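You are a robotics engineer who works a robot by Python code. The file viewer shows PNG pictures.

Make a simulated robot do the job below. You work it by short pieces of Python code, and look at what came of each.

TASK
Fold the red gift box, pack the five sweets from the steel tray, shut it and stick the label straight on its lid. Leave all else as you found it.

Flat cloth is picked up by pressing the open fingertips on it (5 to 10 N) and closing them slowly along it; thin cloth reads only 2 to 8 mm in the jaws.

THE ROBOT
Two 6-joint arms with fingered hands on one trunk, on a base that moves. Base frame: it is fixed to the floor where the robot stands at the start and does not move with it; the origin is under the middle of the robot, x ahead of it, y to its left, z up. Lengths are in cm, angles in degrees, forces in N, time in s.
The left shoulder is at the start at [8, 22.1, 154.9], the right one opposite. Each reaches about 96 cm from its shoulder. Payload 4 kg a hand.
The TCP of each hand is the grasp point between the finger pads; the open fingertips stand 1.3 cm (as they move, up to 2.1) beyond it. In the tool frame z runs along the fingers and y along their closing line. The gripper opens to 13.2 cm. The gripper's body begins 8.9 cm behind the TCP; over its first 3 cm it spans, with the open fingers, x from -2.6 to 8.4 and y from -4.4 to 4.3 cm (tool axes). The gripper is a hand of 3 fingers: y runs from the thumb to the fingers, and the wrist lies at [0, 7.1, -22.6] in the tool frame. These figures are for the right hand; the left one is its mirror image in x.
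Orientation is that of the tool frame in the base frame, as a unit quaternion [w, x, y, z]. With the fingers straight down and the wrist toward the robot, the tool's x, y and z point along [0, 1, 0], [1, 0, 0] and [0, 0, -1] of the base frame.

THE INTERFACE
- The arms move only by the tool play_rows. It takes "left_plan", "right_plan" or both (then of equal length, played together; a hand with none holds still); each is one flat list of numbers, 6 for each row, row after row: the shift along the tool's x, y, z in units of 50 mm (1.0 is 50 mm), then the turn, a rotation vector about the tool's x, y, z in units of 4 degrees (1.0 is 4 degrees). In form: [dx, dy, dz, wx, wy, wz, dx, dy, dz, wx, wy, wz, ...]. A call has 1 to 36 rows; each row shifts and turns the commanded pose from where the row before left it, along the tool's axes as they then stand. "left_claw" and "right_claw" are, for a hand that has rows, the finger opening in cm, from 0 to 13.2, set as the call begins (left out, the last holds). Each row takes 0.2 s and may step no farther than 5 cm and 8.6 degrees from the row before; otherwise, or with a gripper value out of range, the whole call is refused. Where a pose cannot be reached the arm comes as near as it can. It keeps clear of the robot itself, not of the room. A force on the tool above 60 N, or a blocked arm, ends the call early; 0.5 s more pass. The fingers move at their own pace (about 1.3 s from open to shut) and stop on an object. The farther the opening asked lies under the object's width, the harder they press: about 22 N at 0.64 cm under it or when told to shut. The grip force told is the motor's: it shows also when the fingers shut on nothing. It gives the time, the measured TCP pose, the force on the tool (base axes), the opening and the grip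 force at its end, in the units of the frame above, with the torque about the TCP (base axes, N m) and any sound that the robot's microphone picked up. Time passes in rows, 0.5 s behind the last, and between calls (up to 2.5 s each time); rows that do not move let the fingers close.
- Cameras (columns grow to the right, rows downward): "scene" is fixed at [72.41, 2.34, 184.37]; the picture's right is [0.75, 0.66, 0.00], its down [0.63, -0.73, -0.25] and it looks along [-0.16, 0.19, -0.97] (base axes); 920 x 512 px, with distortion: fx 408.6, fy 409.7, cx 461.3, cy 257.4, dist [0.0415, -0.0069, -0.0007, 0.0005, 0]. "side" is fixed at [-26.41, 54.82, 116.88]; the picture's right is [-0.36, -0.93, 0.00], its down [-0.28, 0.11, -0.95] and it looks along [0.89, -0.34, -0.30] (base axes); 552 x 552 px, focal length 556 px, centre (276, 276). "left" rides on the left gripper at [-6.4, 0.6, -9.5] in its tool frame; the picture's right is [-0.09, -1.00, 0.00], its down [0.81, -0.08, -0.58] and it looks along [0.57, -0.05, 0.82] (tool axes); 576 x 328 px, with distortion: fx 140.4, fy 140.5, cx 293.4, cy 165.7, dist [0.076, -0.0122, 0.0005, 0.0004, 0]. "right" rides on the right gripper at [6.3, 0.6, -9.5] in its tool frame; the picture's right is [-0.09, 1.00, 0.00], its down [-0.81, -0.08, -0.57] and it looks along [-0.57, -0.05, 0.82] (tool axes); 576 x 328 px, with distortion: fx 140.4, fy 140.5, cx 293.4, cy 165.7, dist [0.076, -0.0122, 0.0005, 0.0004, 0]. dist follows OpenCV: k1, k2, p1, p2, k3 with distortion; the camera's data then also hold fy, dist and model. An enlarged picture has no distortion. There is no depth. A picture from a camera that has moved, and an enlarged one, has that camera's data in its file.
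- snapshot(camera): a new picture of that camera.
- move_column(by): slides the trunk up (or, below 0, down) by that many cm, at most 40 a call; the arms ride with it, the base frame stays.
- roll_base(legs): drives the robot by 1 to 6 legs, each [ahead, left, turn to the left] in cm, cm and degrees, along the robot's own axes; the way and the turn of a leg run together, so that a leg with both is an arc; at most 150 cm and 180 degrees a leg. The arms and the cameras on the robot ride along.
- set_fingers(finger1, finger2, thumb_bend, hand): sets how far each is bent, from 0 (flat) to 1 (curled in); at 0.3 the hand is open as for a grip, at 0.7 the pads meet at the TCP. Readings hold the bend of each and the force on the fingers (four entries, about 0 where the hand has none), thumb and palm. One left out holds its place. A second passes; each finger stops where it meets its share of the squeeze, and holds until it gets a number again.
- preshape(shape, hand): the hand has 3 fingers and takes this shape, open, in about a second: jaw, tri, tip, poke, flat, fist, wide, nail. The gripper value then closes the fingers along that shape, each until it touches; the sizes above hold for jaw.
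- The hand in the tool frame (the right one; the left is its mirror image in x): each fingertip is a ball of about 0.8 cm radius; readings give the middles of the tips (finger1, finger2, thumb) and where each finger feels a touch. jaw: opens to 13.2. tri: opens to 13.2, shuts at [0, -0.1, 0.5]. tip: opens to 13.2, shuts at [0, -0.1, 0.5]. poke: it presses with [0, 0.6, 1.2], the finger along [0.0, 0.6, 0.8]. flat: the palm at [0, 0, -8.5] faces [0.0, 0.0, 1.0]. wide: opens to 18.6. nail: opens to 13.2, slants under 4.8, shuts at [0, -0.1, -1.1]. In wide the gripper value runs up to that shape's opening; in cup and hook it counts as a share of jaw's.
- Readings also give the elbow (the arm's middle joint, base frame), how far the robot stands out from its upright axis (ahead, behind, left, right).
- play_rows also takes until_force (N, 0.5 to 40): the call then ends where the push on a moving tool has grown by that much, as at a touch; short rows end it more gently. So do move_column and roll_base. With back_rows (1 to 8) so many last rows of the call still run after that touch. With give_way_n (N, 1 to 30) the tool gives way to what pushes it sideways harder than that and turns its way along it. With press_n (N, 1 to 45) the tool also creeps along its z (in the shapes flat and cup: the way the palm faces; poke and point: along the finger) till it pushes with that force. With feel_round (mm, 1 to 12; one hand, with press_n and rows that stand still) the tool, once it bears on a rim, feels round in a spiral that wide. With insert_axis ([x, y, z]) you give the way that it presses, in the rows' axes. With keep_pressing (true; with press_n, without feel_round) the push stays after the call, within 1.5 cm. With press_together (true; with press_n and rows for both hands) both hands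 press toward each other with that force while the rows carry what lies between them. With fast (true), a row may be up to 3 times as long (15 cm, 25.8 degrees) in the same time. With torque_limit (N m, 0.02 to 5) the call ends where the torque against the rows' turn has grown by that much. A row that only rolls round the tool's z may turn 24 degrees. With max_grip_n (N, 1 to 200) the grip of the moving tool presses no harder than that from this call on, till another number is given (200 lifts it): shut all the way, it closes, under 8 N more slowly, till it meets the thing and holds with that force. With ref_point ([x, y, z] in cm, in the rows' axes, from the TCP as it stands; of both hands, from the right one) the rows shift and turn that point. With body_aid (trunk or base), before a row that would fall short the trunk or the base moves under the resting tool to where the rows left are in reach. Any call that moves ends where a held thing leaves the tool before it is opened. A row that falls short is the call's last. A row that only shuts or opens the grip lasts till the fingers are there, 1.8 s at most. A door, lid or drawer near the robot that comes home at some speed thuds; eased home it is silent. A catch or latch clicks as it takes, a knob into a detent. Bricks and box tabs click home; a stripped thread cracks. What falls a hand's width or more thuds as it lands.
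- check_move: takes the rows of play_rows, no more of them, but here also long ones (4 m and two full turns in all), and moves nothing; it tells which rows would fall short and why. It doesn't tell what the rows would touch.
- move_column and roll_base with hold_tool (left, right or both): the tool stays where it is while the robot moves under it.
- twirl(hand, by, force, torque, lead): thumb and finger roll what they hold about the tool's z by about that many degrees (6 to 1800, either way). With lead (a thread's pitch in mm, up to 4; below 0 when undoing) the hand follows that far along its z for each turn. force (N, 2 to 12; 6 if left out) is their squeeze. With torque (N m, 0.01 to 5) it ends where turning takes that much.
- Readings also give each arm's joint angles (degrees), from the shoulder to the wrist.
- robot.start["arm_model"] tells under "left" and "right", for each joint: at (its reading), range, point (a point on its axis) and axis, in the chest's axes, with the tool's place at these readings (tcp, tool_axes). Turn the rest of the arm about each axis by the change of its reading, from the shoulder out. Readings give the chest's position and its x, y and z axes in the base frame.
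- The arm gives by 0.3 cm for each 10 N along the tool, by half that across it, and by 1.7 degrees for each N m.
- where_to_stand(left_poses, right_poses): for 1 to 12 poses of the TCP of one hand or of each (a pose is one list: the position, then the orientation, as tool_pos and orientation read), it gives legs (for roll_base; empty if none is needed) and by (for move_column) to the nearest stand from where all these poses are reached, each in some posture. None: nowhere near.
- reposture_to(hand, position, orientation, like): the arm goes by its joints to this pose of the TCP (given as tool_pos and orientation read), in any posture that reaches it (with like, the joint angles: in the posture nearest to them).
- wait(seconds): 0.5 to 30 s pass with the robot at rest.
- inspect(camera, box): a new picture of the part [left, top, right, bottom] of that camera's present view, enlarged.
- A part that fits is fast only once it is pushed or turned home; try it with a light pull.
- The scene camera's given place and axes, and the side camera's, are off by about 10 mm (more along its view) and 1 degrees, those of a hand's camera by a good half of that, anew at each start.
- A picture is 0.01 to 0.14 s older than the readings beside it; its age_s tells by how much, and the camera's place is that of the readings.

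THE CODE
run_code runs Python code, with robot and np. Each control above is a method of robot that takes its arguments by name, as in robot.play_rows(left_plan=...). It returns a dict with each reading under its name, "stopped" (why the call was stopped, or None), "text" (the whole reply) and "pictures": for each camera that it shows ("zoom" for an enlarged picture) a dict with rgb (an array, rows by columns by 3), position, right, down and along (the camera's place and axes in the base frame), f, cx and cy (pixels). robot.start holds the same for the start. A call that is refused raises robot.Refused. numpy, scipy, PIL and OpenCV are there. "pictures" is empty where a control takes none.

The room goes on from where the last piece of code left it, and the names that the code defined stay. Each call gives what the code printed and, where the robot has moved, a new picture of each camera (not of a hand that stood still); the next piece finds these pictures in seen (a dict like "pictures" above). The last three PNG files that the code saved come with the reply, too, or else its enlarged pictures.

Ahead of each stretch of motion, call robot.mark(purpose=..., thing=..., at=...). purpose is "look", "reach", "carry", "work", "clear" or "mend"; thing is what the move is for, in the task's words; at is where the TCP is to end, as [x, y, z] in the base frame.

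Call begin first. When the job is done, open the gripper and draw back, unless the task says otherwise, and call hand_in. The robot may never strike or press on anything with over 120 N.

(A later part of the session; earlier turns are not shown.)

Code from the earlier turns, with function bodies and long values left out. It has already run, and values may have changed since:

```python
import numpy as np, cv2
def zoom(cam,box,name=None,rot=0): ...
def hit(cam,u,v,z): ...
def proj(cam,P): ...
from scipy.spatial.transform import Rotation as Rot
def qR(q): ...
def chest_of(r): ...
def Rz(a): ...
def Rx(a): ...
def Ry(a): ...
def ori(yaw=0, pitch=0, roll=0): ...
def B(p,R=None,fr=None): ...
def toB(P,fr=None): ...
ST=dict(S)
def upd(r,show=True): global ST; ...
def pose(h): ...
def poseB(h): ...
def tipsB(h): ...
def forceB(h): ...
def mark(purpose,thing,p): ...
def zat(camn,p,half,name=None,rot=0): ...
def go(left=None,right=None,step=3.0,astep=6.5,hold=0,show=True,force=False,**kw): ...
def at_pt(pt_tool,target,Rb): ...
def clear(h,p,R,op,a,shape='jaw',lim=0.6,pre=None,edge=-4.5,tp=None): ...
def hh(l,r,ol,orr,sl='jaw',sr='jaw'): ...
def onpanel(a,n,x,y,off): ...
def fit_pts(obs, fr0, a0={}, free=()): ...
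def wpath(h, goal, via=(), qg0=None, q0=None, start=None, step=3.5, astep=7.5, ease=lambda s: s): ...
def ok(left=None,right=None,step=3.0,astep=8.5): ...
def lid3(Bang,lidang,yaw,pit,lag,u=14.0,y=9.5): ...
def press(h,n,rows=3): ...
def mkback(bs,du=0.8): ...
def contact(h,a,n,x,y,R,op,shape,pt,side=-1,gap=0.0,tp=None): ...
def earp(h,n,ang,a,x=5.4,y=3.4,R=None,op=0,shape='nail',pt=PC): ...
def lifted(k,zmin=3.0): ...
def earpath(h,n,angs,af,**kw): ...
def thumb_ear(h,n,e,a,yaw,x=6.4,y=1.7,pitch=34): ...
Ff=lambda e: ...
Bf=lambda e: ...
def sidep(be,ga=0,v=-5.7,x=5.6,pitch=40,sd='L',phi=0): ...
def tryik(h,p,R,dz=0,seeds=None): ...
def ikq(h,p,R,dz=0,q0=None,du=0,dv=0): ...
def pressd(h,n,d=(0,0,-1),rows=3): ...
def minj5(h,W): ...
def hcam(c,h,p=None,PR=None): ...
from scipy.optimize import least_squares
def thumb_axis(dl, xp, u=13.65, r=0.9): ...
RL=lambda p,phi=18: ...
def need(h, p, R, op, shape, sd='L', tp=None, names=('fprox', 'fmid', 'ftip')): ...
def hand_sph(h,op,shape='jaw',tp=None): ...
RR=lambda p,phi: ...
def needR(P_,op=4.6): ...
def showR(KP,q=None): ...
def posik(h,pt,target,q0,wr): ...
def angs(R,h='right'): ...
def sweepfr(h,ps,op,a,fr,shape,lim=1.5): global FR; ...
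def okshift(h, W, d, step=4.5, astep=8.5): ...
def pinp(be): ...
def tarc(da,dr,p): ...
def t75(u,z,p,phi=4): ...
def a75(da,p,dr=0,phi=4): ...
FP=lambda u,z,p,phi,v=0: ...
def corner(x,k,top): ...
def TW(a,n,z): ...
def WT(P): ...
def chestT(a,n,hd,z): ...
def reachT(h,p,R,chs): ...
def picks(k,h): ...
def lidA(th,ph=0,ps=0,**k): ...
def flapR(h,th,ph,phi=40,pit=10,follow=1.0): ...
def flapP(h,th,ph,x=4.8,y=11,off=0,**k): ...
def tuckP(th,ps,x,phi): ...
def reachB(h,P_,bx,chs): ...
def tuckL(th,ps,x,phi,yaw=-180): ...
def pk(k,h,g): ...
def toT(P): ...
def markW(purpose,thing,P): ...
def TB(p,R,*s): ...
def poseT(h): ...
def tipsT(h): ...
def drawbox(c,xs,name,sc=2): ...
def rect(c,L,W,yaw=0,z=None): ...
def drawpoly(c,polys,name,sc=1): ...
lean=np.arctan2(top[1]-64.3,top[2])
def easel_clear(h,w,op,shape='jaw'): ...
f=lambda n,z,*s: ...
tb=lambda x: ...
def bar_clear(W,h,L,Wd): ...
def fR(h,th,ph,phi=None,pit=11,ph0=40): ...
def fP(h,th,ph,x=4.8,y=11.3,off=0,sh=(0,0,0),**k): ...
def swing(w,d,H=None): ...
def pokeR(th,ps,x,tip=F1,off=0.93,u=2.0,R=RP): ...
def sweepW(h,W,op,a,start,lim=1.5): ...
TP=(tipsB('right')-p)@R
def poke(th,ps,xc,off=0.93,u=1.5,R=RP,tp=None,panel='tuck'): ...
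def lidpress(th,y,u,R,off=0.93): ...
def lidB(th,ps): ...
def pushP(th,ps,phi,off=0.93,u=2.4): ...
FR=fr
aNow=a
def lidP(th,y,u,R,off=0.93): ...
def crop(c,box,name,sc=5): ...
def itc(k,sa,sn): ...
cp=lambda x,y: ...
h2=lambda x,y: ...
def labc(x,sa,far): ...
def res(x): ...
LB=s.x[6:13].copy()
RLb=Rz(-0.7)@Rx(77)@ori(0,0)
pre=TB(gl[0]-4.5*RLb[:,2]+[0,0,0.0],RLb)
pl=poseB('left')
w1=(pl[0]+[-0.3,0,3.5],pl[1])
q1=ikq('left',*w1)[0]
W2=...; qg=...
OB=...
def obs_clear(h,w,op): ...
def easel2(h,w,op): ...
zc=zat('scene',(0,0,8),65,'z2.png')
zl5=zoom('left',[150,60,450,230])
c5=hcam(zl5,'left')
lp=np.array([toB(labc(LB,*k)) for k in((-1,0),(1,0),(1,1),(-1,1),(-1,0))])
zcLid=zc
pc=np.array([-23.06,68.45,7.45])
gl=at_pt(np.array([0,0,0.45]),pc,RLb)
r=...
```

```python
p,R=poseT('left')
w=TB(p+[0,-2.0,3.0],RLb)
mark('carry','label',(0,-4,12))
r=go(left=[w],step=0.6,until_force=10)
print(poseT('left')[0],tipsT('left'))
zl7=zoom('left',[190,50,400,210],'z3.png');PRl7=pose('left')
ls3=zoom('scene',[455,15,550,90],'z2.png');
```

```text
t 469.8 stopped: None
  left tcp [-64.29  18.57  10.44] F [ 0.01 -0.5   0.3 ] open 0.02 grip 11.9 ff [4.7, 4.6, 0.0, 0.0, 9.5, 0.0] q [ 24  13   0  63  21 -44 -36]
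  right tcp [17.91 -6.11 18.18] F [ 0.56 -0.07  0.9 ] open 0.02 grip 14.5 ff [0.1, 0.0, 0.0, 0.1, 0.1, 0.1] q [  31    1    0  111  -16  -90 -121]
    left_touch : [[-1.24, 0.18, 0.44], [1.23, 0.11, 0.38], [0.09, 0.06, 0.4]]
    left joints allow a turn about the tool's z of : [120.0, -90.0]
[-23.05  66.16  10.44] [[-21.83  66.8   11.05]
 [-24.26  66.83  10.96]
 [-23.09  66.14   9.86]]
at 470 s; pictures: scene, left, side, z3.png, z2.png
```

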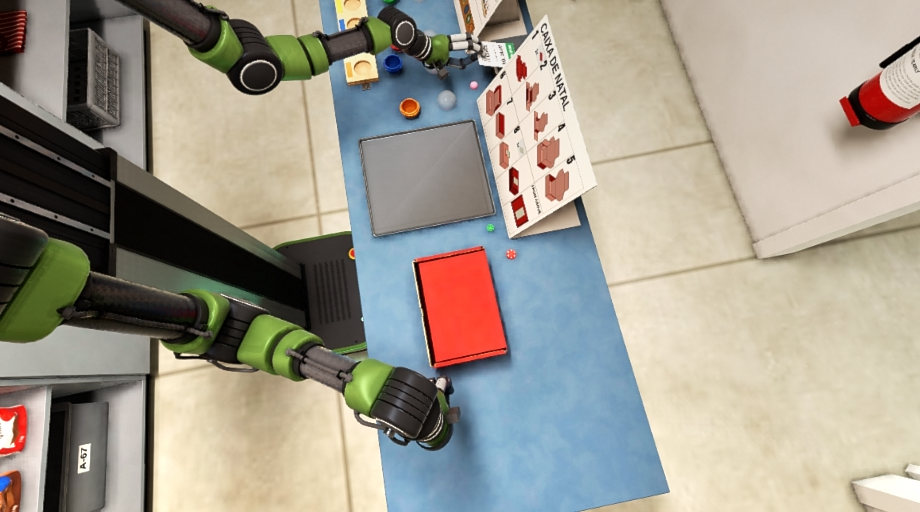

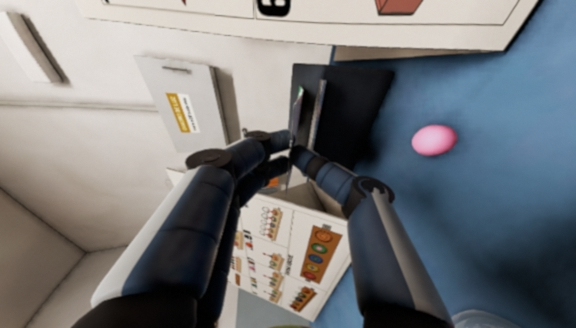

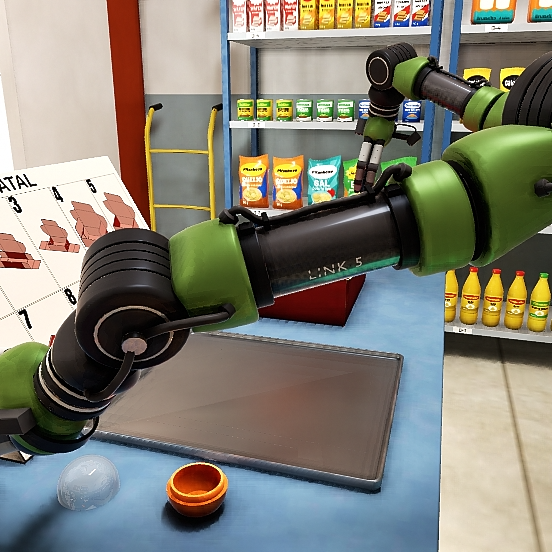

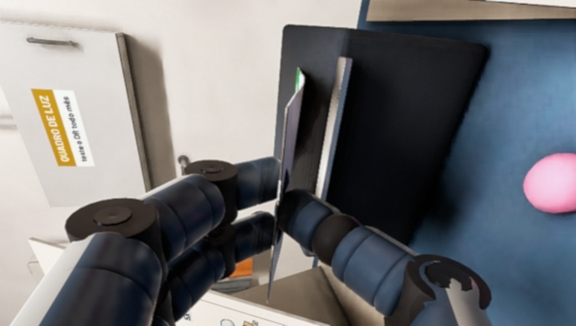

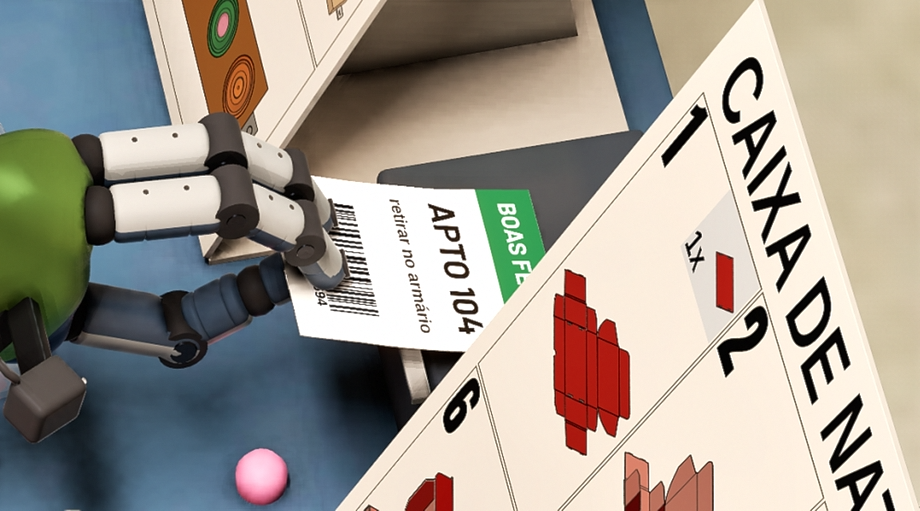

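```python
p,R=poseT('left')
r=go(left=[TB(p+[0,-2.6,2.4],RLb)],step=0.6,until_force=8,show=False);print(r['stopped'],forceB('left'),ST['left_finger forces'])
zl8=zoom('left',[190,50,400,210],'z3.png');PRl8=pose('left')
ls4=zoom('scene',[450,12,545,87],'z2.png');print(poseT('left')[0])
```

```text
None [-0.38 -0.17  0.6 ] [5.1, 4.6, 0.0, 0.1, 9.5, 0.0]
[-23.02  63.59  12.71]
at 472 s; pictures: scene, left, side, z3.png, z2.png
```

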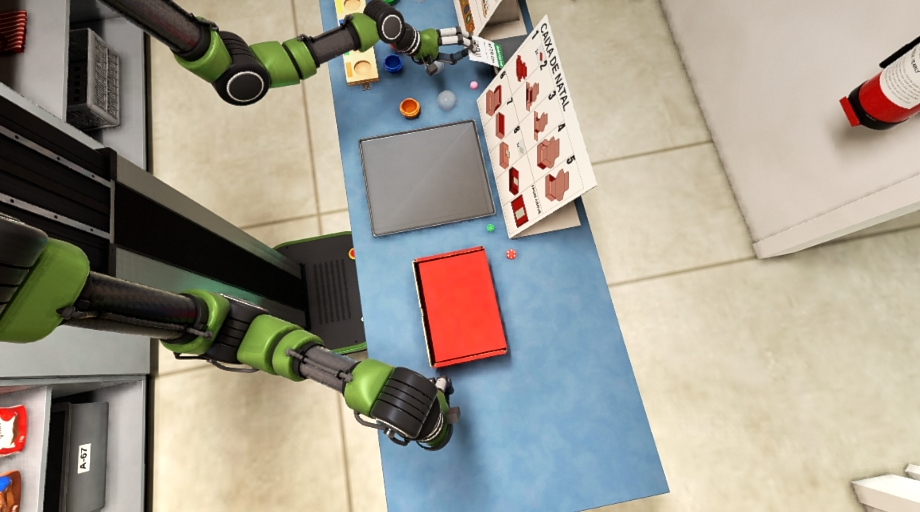

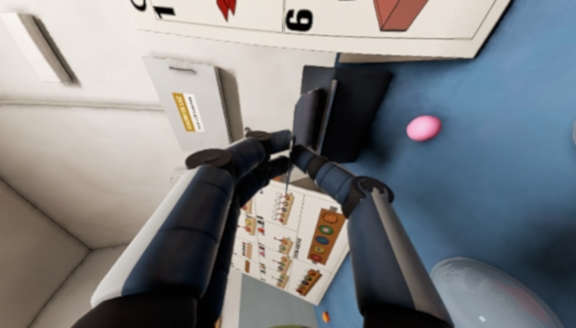

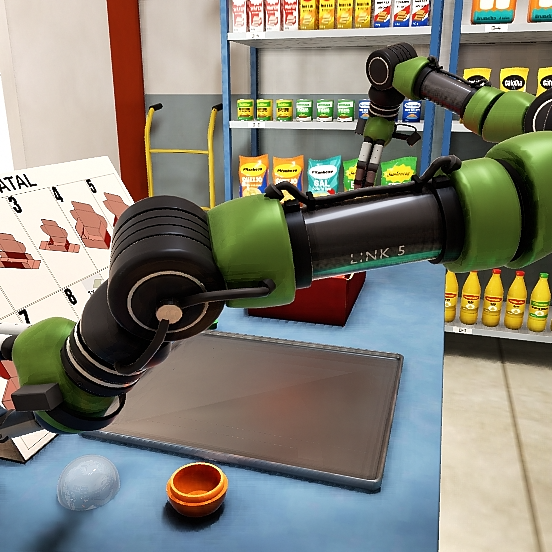

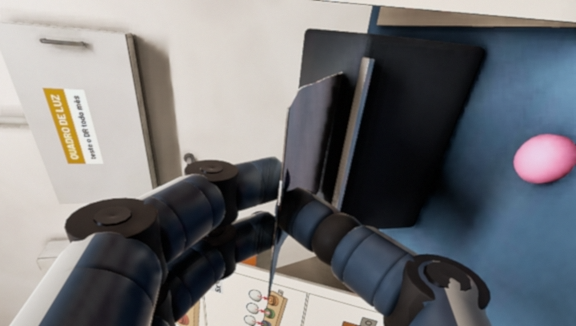

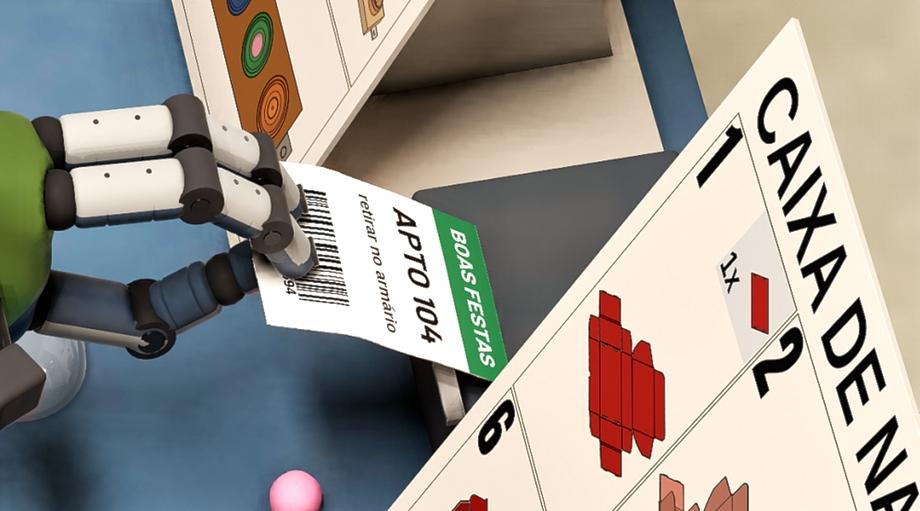

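```python
ch=chest_of(ST)
obs=[(zcLid,('lid',-11.6,16.05,-0.125),(305,97)),(zcLid,('lid',11.6,16.05,-0.125),(372,484)),(zcLid,('lid',-11.6,0,-0.125),(563,43)),(zcLid,('lid',11.6,0,-0.125),(650,425)),
     (zcLid,('R',8.25,8.35,-0.125),(648,449)),(zcLid,('L',-8.25,8.35,-0.125),(555,28)),(zcLid,('L',-8.25,-8.35,-0.125),(288,79)),(zcLid,('R',8.25,-8.35,-0.125),(363,507)),
     (zcLid,('B',12.35,8.1,-0.125),(654,439)),(zcLid,('B',-12.35,8.1,-0.125),(563,32)),(zcLid,('F',-12.35,-8.1,-0.125),(278,89)),(zcLid,('F',12.35,-8.1,-0.125),(350,501))]
fr,a=fit_pts(obs,FR,dict(aNow,lid=94.5,tuck=84),free=('B','F'))
print(toB(np.array([*fr[0],82])),fr[1]-FR[1]);FR=fr;aSh=a
print([onpanel(a,'lid',*k,-0.125) for k in((0,0),(0,8.025),(0,16.05))])
print([toB(hit(zcLid,*px,82+zz)) for px,zz in(((305,97),8.0),((372,484),8.0),((563,43),8.35),((650,425),8.35))])
RB=Rx(77)@ori(0,0)
Wl=[TB((-23,60.5,16),RLb),TB((-20,55,19.5),RLb),TB((-8,48,21),Rx(76)@ori(0,0)),TB((15,44,21),Rx(76)@ori(0,0)),((-8,-4.5,20),RB),((0,-4.0,18.5),RB)]
print(ok(left=Wl),minj5('left',Wl),hh(Wl[-1],poseB('right'),.1,.1))
```

```text
fit [62.03 12.45] -37.64 {'B': 87.8, 'F': 86.1, 'lid': 94.5, 'FL': 90.0, 'FR': 90.0, 'dR': 89.0, 'BR': 90.0, 'BL': 90.0, 'L': 90.0, 'iL': 180.0, 'R': 90.0, 'iR': 180.0, 'dL': 89.0, 'tuck': 84.0} res 0.14
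[0.02 0.1  0.  ] 0.04328336885174622
[array([0.  , 8.55, 8.34]), array([0.  , 0.54, 8.02]), array([ 0.  , -7.48,  7.7 ])]
[array([-11.48,  -7.42,   8.  ]), array([11.6 , -7.54,  8.  ]), array([-11.63,   8.53,   8.35]), array([11.51,  8.63,  8.35])]
(False, 'left hand would fall short: row 28 (row 28: the arm would meet the other arm; short by 1.2 cm and 0.0 degrees; the last pose is in reach with the trunk moved by 5.0 cm; with body_aid the robot looks f') (np.float64(52.9), np.float64(8.5), 28) (8.0, 'cam', 'fprox')
at 472 s; pictures: scene, side
```

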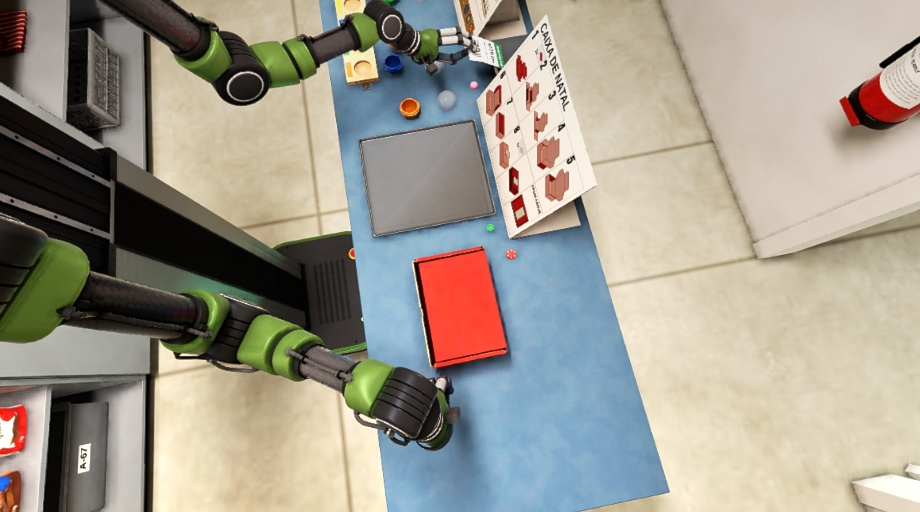

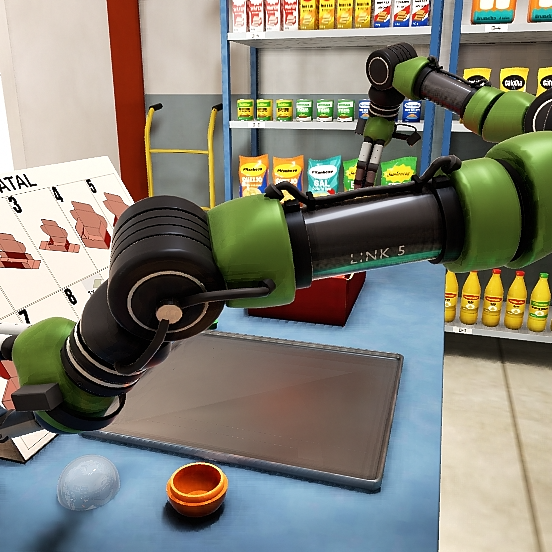

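```python
Lfin=at_pt(np.array([0,0.1,0.42]),(0,-3.0,10.9),Rx(66)@ori(0,0))
for yaw,phi,pit in((90,0,30),(90,0,45),(110,0,35),(125,0,35),(110,-10,40)):
    RPr=Rx(phi)@ori(yaw,pit)
    wait_r=(np.array([13,5.5,14.5]),RPr);pr_=(np.array([0.5,4.4,9.3]),RPr)
    print(yaw,phi,pit,ikq('right',*pr_),hh(Lfin,pr_,.1,.1),hh(Wl[-1],wait_r,.1,.1),ok(left=Wl+[Lfin,(Lfin[0]+[0,0,0.01],Lfin[1],0.002)],right=[wait_r+(0.8,),(wait_r[0]+[0,0,0.01],RPr,0.0007),pr_])[1][:150],clear('right',*pr_,0.1,aSh,lim=0.6,edge=-30))
```

```text
90 0 30 ([10, 16, 0, 76, -10, -90, -100], 25, np.float64(0.0)) (3.4, 'fprox', 'cam') (11.4, 'ftip', 'fmid') left hand would fall short: row 27, 28 (row 27: the arm would meet the other arm; short by 2.0 cm and 0.0 degrees; another posture of the arm reaches  {'lid': ('ttip', -0.5)}
90 0 45 ([16, 19, 0, 68, 5, -89, -107], 26, np.float64(0.0)) (4.2, 'ftip', 'fmid') (11.9, 'ftip', 'fmid') left hand would fall short: row 28 (row 28: the arm would meet the other arm; short by 0.7 cm and 0.0 degrees; another posture of the arm reaches the  {'lid': ('ttip', -0.6)}
110 0 35 ([11, 21, 0, 68, -4, -86, -121], 29, np.float64(0.0)) (3.8, 'ftip', 'fmid') (11.8, 'ftip', 'fmid') left hand would fall short: row 27, 28 (row 27: the arm would meet the other arm; short by 0.4 cm and 0.0 degrees; another posture of the arm reaches  {'lid': ('ttip', -0.5)}
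125 0 35 ([10, 24, 0, 63, -4, -84, -135], 31, np.float64(0.0)) (3.7, 'ftip', 'fmid') (12.1, 'ftip', 'fmid') right hand would fall short: row 35, 36 (row 35: the arm would meet the other arm; short by 0.4 cm and 0.0 degrees; another posture of the arm reaches {'lid': ('ttip', -0.5)}
110 -10 40 ([12, 31, 0, 48, -2, -90, -122], 25, np.float64(0.0)) (4.3, 'ftip', 'ftip') (12.1, 'ftip', 'fmid') every row is in reach {'lid': ('ttip', -0.6)}
at 472 s; pictures: scene, side
```

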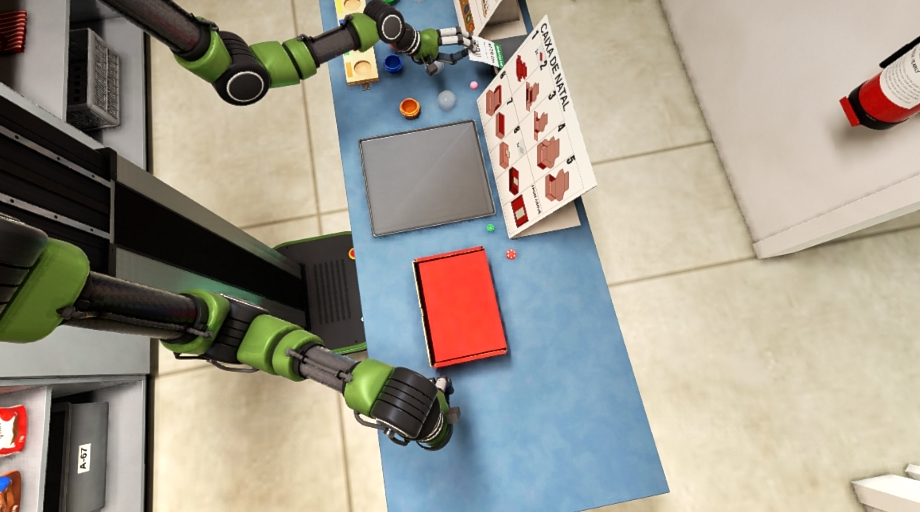

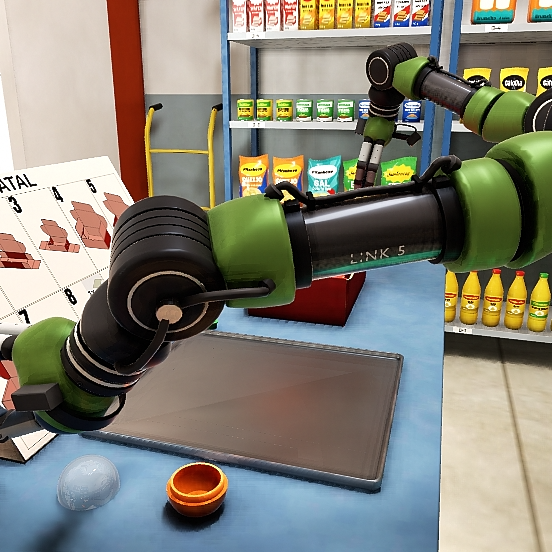

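```python
RPr=Rx(-4)@ori(108,30)
wait_r=(np.array([21,4.0,15.5]),RPr);pr_=(np.array([0.5,4.4,9.3]),RPr)
Wl=[TB((-23,60.5,16),RLb),TB((-20,55,19.5),RLb),TB((-8,48,20.5),Rx(76)@ori(0,0)),TB((15,44.5,20),Rx(76)@ori(0,0)),((-8,-3.5,18.6),RB),((0,-3.5,17.8),RB)]
print(ok(left=Wl,right=[wait_r]))
print(ok(left=Wl+[Lfin,(Lfin[0]+[0,0,0.01],Lfin[1],0.001)],right=[wait_r+(0.8,),(wait_r[0]+[0,0,0.01],RPr,0.0005),(np.array([5,4.4,12.5]),RPr),pr_])[1][:200],hh(Lfin,pr_,3,.1))
```

```text
(True, 'every row is in reach')
right hand would fall short: row 34, 35, 36 (row 34: the arm would meet the other arm; short by 0.9 cm and 0.0 degrees; another posture of the arm reaches the last pose; with body_aid the robot looks  (3.5, 'ftip', 'fmid')
at 472 s; pictures: scene, side
```

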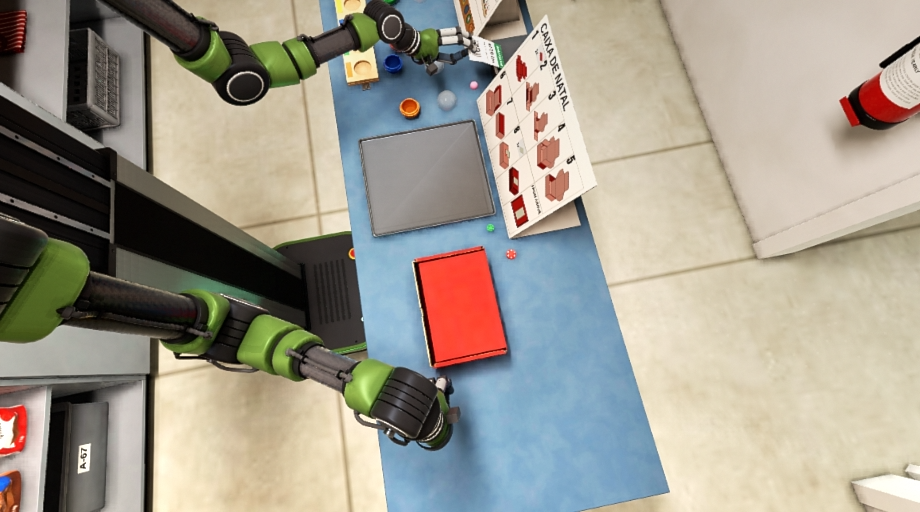

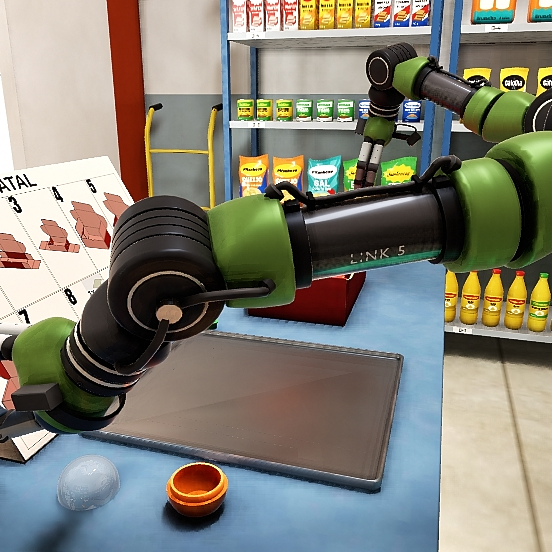

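```python
RPr=Rx(-10)@ori(105,35);wait_r=(np.array([20,4.0,15.5]),RPr)
mark('carry','label',(0,-3,11))
r=go(left=Wl,right=[wait_r],step=3.5)
C={n:robot.snapshot(camera=n)['pictures'][n] for n in('scene','side')}
zs=zat('side',(0,1,13),60,'z1.png');zc=zat('scene',(0,0,12),50,'z2.png')
zl9=zoom('left',[200,40,420,220],'z3.png');PRl9=pose('left');print(tipsB('left'))
```

```text
t 478.2 stopped: None
  left tcp [ 0.15 -3.34 18.26] F [-0.3 -0.1  0. ] open 0.02 grip 12.1 ff [4.9, 4.3, 0.1, 0.1, 8.8, 0.0] q [-68  20   0  67 -35 -74  74]
  right tcp [20.07  3.95 15.36] F [0.62 0.35 0.2 ] open 0.02 grip 14.3 ff [0.0, 0.1, 0.0, 0.0, 0.1, 0.0] q [  29   38    0   50   -8  -93 -135]
    left_touch : [[-1.27, 0.04, 0.46], [1.26, 0.13, 0.35], [0.08, 0.03, 0.34]]
    left joints allow a turn about the tool's z of : [70.0, -70.0]
    right joints allow a turn about the tool's z of : [30.0, -40.0]
[[ 1.25 -2.72 18.71]
 [-1.08 -2.7  18.77]
 [ 0.13 -3.14 17.59]]
at 478 s; pictures: scene, right, left, side, z1.png, z2.png, z3.png
```

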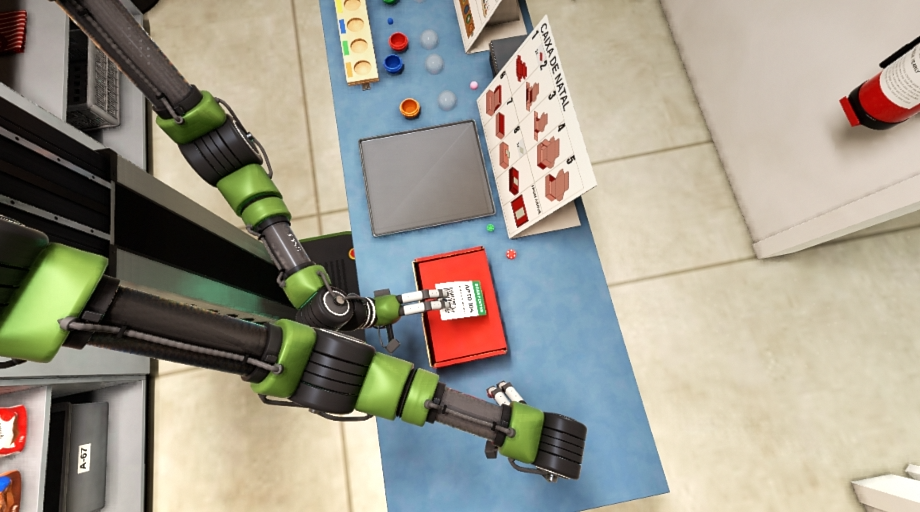

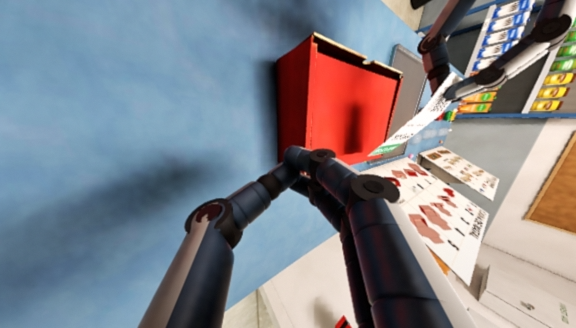

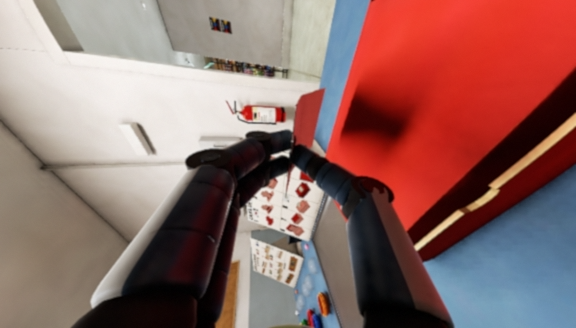

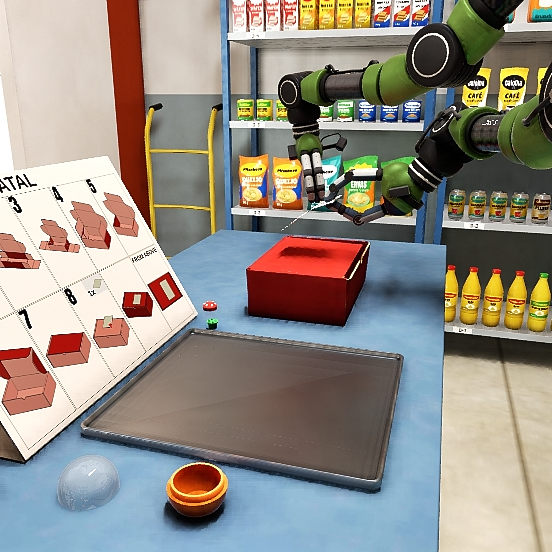

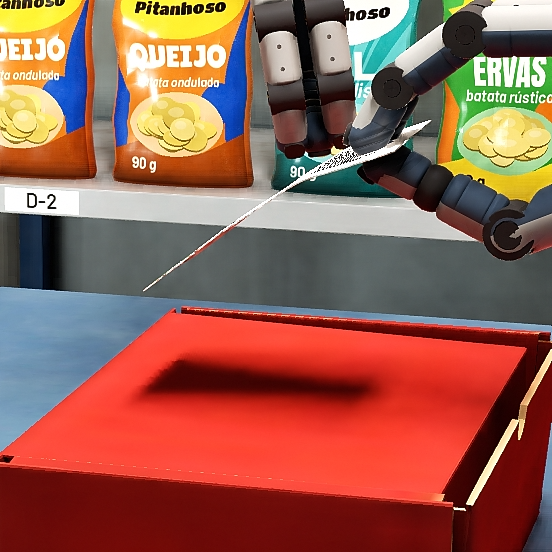

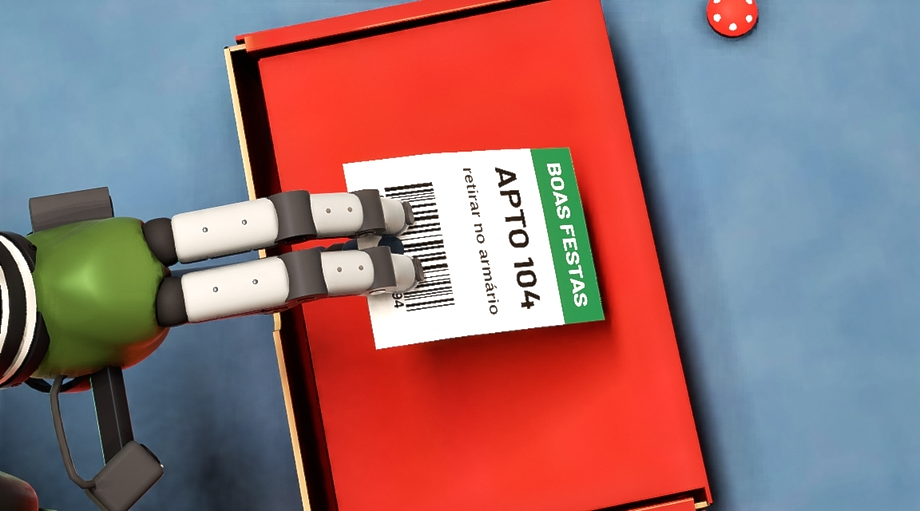

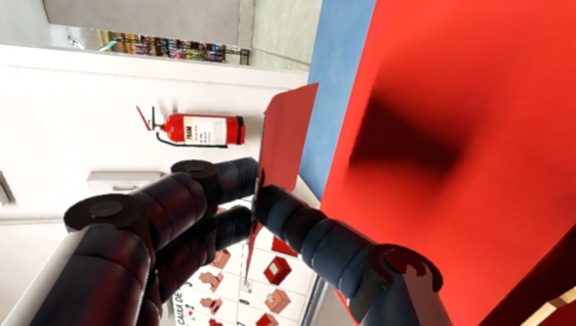

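```python
zr=zoom('right',[345,55,485,175],'z1.png');zrc=hcam(zr,'right')
zs2=zat('side',(0,0.5,16),32,'z2.png')
zc2=zat('scene',(0,0.5,16),26,'z3.png')
```

```text
at 478 s; pictures: z1.png, z2.png, z3.png
```

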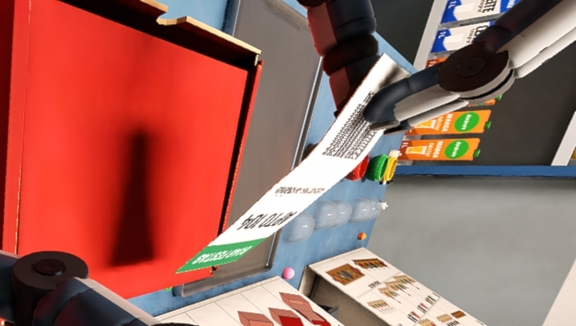

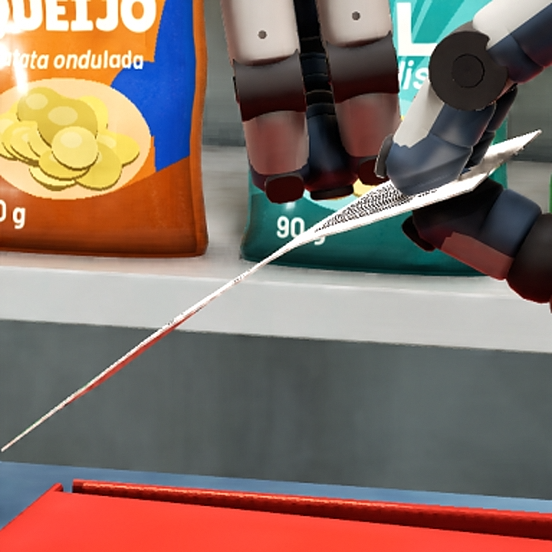

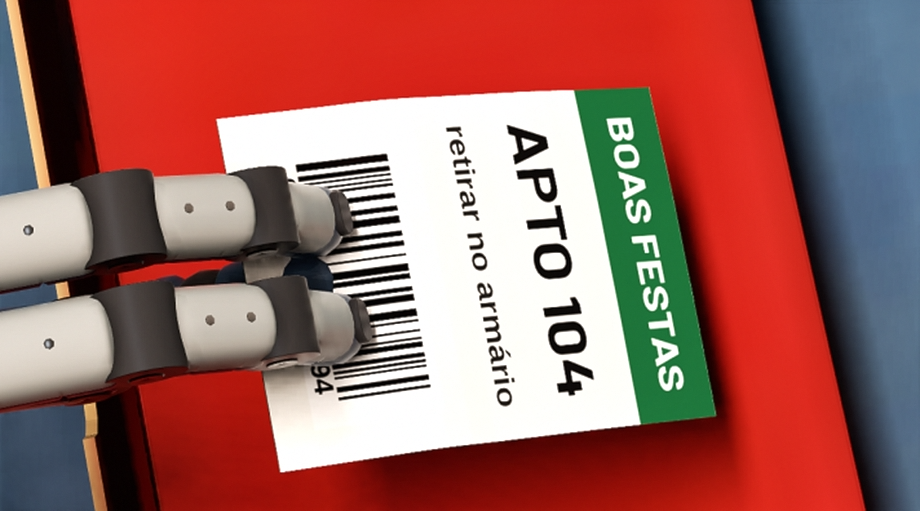

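```python
LW,LL=7.64,11.3
def labpts(x):
    u,v,z,yaw,roll,a1,a2,a3,W_,L_=x
    R_=Rz(yaw)@Ry(roll);P=[np.zeros(3)]
    for a_ in(a1,a2,a3): P.append(P[-1]+L_/3*np.array([0,np.cos(np.radians(a_)),-np.sin(np.radians(a_))]))
    return {(s,i):np.array([u,v,z])+R_@(P[i]+[s*W_/2,0,0]) for s in(-1,1) for i in range(4)}
c9=hcam(zl9,'left',None,PRl9)
ob=[(zc2,(-1,0),(217,119)),(zc2,(1,0),(280,472)),(zc2,(-1,3),(650,87)),(zc2,(1,3),(717,416)),
    (zs,(-1,3),(143,292)),(zs2,(-1,3),(1,451)),(zs2,(1,0),(542,130)),(zs2,(-1,0),(477,187)),
    (zrc,(1,0),(385,53)),(zrc,(1,3),(176,273)),(zrc,(-1,3),(247,255)),(c9,(1,3),(319,83))]
def fitlab(ob,x0,prior=None):
    def rs(x):
        P=labpts(x);o=[]
        for c,k,px in ob:
            X=B(P[k]);o.extend((proj(c,X)[0]-np.array(px))/c['f']*np.linalg.norm(X-c['position']))
        o+= [(x[8]-LW)*0.5,(x[9]-LL)*0.5]+([] if prior is None else list(prior(x)))
        return np.array(o)
    s_=least_squares(rs,x0,loss='soft_l1',f_scale=0.15);print(s_.x.round(2),'\n',s_.fun.round(2));return s_.x
xl=fitlab(ob,[0,-4.3,18.4,0,0,15,35,38,LW,LL],prior=lambda x:[(x[5]-15)*0.03,(x[7]-x[6]-4)*0.03])
P=labpts(xl);print({k:v.round(2) for k,v in P.items()})
p,R=poseB('left');print(p,R,Rot.from_matrix(R@RB.T).as_rotvec(degrees=True))
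for nm,c in(('z1.png',zs2),('z2.png',zc2),('z3.png',zrc)): drawpoly(c,[np.array([P[(-1,i)] for i in range(4)]+[P[(1,i)] for i in(3,2,1,0)]+[P[(-1,0)]])],nm)
```

```text
[ 0.2  -4.23 18.81 -0.22  1.92 15.96 38.05 41.97  7.63 11.43] 
 [-0.06 -0.01 -0.    0.05 -0.22 -0.13 -0.18 -0.1   0.09 -0.05  0.09 -0.02 -0.03  0.13 -0.1  -0.06  0.01 -0.01  0.08  0.17 -0.27  0.65  0.03 -0.09 -0.    0.07
  0.03 -0.  ]
{(-1, 0): array([-3.62, -4.21, 18.94]), (-1, 1): array([-3.64, -0.55, 17.89]), (-1, 2): array([-3.71,  2.45, 15.55]), (-1, 3): array([-3.78,  5.29, 13.  ]), (1, 0): array([ 4.01, -4.24, 18.69]), (1, 1): array([ 3.99, -0.58, 17.64]), (1, 2): array([ 3.92,  2.42, 15.29]), (1, 3): array([ 3.85,  5.26, 12.74])}
[ 0.15 -3.34 18.26] [[-1.   -0.01 -0.  ]
 [-0.01  0.23  0.97]
 [-0.    0.97 -0.23]] [-0.02 -0.28  0.31]
at 478 s; pictures: z1.png, z2.png, z3.png
```

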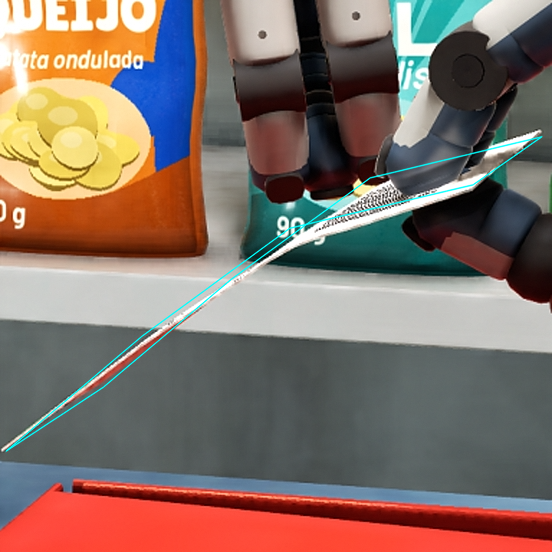

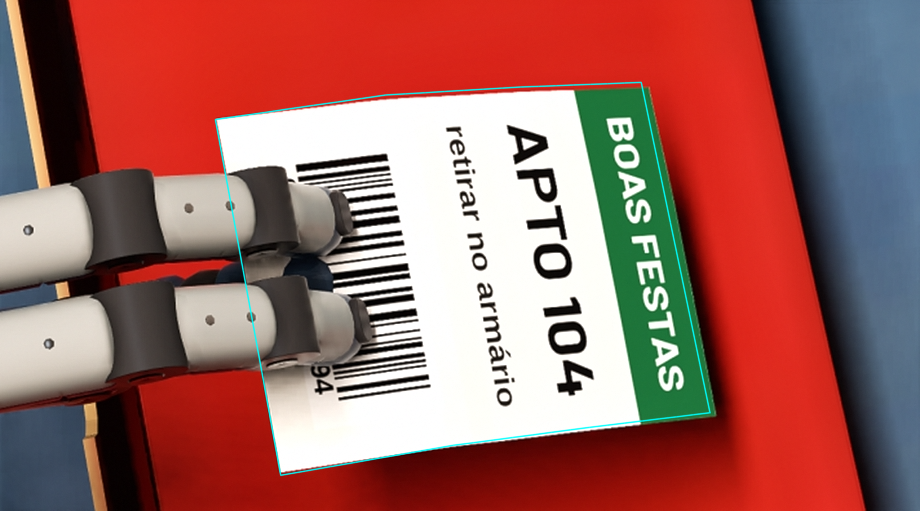

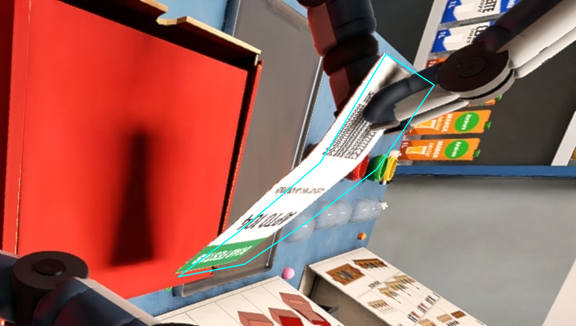

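```python
ch=chest_of(ST)
PIN=np.array([0,0.08,0.4])
zl=lambda v:8.34-(8.55-v)*0.028
def Lp(h,d,phi): return at_pt(PIN,(-0.1,6.22-d,zl(6.2)+h),Rx(phi)@ori(0,0))
print('now pinch',poseB('left')[0]+poseB('left')[1]@PIN)
for phi,h in((60,2.8),(64,3.1),(56,2.4)):
    w=Lp(h,9.3,phi);print(phi,h,clear('left',*w,0.0,aSh,lim=1.5,edge=-30),ikq('left',*w))
Lfin=Lp(2.8,9.33,60)
def presR(R,u,v,dz=0):
    Q=TP@R.T;i=Q[:,2].argmin();return (np.array([u,v,zl(v)+0.85+dz])-Q[i],R)
cands={'105,-10,35':Rx(-10)@ori(105,35),'90,-15,35':Rx(-15)@ori(90,35)}
for yaw in(70,50,30):
    for ln in(35,45):
        for ph in(0,-10): cands[f'{yaw} lean{ln} {ph}']=Rx(ph)@Ry(ln)@ori(yaw,0)
for k,R_ in cands.items():
    w=presR(R_,1.5,4.4);up=(w[0]+[4,0,3],R_)
    Sx,N=hand_sph('right',0.1,tp=TP);Wp=Sx[:,:3]@R_.T+w[0];low={n:round((Wp[N==n][:,2]-Sx[N==n][:,3]).min()-8.2,1) for n in('ttip','fmid','tprox')}
    t=ok(left=[Lfin,(Lfin[0]+[0,0,0.01],Lfin[1],0.001)],right=[(w[0]+[14,0,5],R_),up,w])
    print(k,ikq('right',*w),hh(Lfin,w,.1,.1)[0],low,t[1][:105])
```

```text
now pinch [ 0.15 -2.93 18.25]
60 2.8 {'F': ('tprox', 0.1), 'lid': ('ttip', 1.1), 'tuck': ('ttip', 1.1)} ([-63, 24, 0, 58, -18, -73, 67], 42, np.float64(0.0))
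64 3.1 {'F': ('tprox', -0.1), 'lid': ('ttip', 1.0), 'tuck': ('ttip', 1.0)} ([-64, 23, 0, 58, -23, -71, 70], 43, np.float64(0.0))
56 2.4 {'F': ('tprox', 0.1), 'lid': ('ttip', 1.0), 'tuck': ('ttip', 1.0)} ([-62, 25, 0, 58, -14, -75, 65], 40, np.float64(0.0))
105,-10,35 ([12, 26, 0, 60, -7, -93, -118], 22, np.float64(0.0)) 3.2 {'ttip': np.float64(0.2), 'fmid': np.float64(2.1), 'tprox': np.float64(0.8)} right hand would fall short: row 10, 11, 12, 13 (row 10: the arm would meet the other arm; short by 0.8 c
90,-15,35 ([12, 26, 0, 60, -8, -99, -103], 16, np.float64(0.0)) 3.4 {'ttip': np.float64(0.3), 'fmid': np.float64(2.0), 'tprox': np.float64(1.2)} right hand would fall short: row 10, 11, 12, 13 (row 10: the arm would meet the other arm; short by 1.0 c
70 lean35 0 ([13, 19, 0, 71, -6, -102, -88], 13, np.float64(0.0)) 3.1 {'ttip': np.float64(0.2), 'fmid': np.float64(2.1), 'tprox': np.float64(1.3)} right hand would fall short: row 10, 11, 12, 13 (row 10: the arm would meet the other arm; short by 2.0 c
70 lean35 -10 ([12, 26, 0, 59, -8, -107, -87], 8, np.float64(0.0)) 3.8 {'ttip': np.float64(0.5), 'fmid': np.float64(1.9), 'tprox': np.float64(1.7)} right hand would fall short: row 11, 12, 13 (row 11: the arm would meet the other arm; short by 0.5 cm an
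70 lean45 0 ([17, 21, 0, 65, 2, -100, -92], 15, np.float64(0.0)) 3.6 {'ttip': np.float64(0.2), 'fmid': np.float64(2.1), 'tprox': np.float64(0.3)} right hand would fall short: row 12, 13 (row 12: the arm would meet the other arm; short by 1.9 cm and 0.
70 lean45 -10 ([16, 29, 0, 52, 0, -105, -91], 10, np.float64(0.0)) 3.7 {'ttip': np.float64(0.5), 'fmid': np.float64(1.9), 'tprox': np.float64(0.7)} every row is in reach
50 lean35 0 ([13, 23, 0, 63, -4, -111, -72], 4, np.float64(0.0)) 3.6 {'ttip': np.float64(0.5), 'fmid': np.float64(1.9), 'tprox': np.float64(1.9)} right hand would fall short: row 11, 12, 13 (row 11: the arm would meet the other arm; short by 2.3 cm an
50 lean35 -10 ([12, 32, 0, 48, -6, -114, -71], 1, np.float64(0.0)) 3.7 {'ttip': np.float64(0.7), 'fmid': np.float64(1.7), 'tprox': np.float64(2.6)} right hand would fall short: row 8, 9, 10, 11 (row 8: joint 5 at its end (1 is at the shoulder); short by
50 lean45 0 ([17, 26, 0, 56, 4, -109, -77], 6, np.float64(0.0)) 3.8 {'ttip': np.float64(0.5), 'fmid': np.float64(1.9), 'tprox': np.float64(1.1)} right hand would fall short: row 13 (row 13: the arm would meet the other arm; short by 1.1 cm and 0.0 de
50 lean45 -10 ([16, 35, 0, 39, 2, -111, -75], 4, np.float64(0.0)) 3.8 {'ttip': np.float64(0.8), 'fmid': np.float64(1.7), 'tprox': np.float64(1.7)} right hand would fall short: row 11 (row 11: joint 5 at its end (1 is at the shoulder); short by 2.6 cm a
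30 lean35 0 ([14, 28, 0, 55, 2, -118, -54], -3, np.float64(0.0)) 2.6 {'ttip': np.float64(0.7), 'fmid': np.float64(1.7), 'tprox': np.float64(2.8)} right hand would fall short: row 8, 9, 10, 11, 12, 13 (row 8: joint 5 at its end (1 is at the shoulder); 
30 lean35 -10 ([13, 39, 0, 34, 1, -118, -53], -3, np.float64(0.0)) 2.9 {'ttip': np.float64(0.9), 'fmid': np.float64(1.4), 'tprox': np.float64(3.5)} right hand would fall short: row 10, 11, 12, 13 (row 10: joint 5 at its end (1 is at the shoulder); short
30 lean45 0 ([18, 32, 0, 45, 8, -116, -61], -1, np.float64(0.0)) 2.9 {'ttip': np.float64(0.8), 'fmid': np.float64(1.6), 'tprox': np.float64(2.1)} right hand would fall short: row 9, 10, 11, 12 (row 9: joint 5 at its end (1 is at the shoulder); short b
30 lean45 -10 ([17, 51, 0, 6, 6, -105, -60], 4, np.float64(0.3)) 3.1 {'ttip': np.float64(1.0), 'fmid': np.float64(1.4), 'tprox': np.float64(2.8)} right hand would fall short: row 6, 7, 11, 12, 13 (row 6: the arm is stretched; short by 0.3 cm and 5.0 d
at 478 s; pictures: scene, side
```

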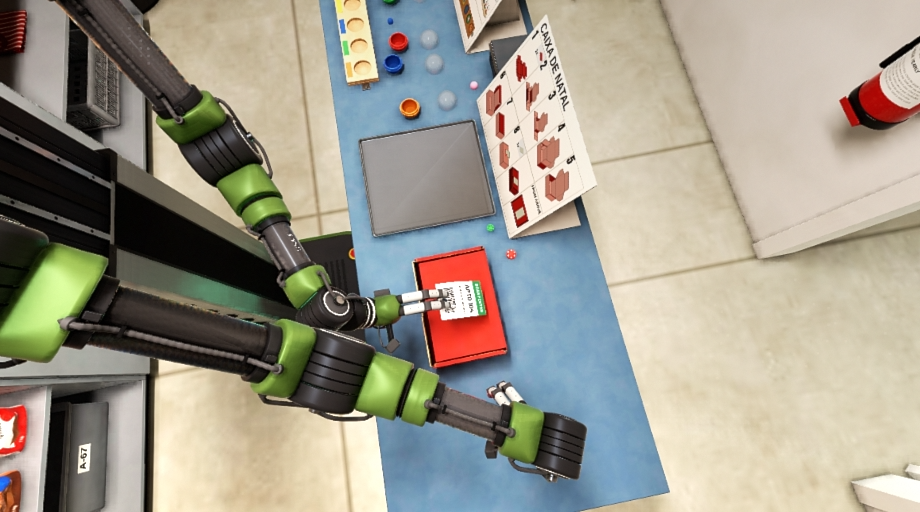

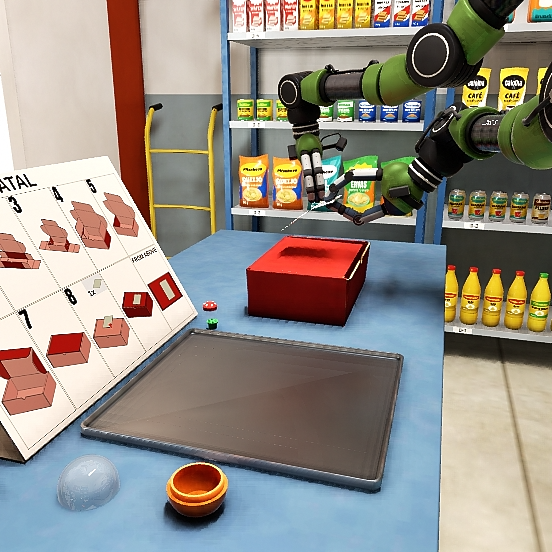

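```python
def Lp(h,d,phi,*s): return at_pt(PIN,(0.0,6.22-d,zl(6.2)+h),Rx(phi)@ori(0,0))+tuple(s)
Wl=[Lp(6.6,8.33,77,1.8),Lp(5.35,8.33,77,0.65),Lp(4.65,8.85,71,0.6),Lp(3.9,9.12,65,0.6),Lp(3.25,9.24,60,0.6)]
print([clear('left',w[0],w[1],0.0,aSh,lim=1.2,edge=-30) for w in Wl])
RPr=Rx(-13)@Ry(45)@ori(73,0);pf=presR(RPr,1.6,4.4)
print(ok(left=Wl+[(Wl[-1][0]+[0,0,0.01],Wl[-1][1],0.001)],right=[(pf[0]+[15,0,5],RPr,0.5),(pf[0]+[4,0,3],RPr),pf]))
r=go(left=Wl[:1],show=False)
print(poseB('left')[0]+poseB('left')[1]@PIN,Wl[0][0]+Wl[0][1]@PIN)
C={n:robot.snapshot(camera=n)['pictures'][n] for n in('scene','side')}
zs2=zat('side',(0,1,11),40,'z1.png');zc2=zat('scene',(0,0.5,9),34,'z2.png')
```

```text
[{}, {'F': ('tprox', 1.1)}, {'F': ('tprox', 0.7)}, {'F': ('tprox', 0.6)}, {'F': ('tprox', 0.5)}]
(True, 'every row is in reach')
[-0.01 -1.94 14.97] [ 0.   -2.11 14.87]
at 479 s; pictures: scene, left, side, z1.png, z2.png
```

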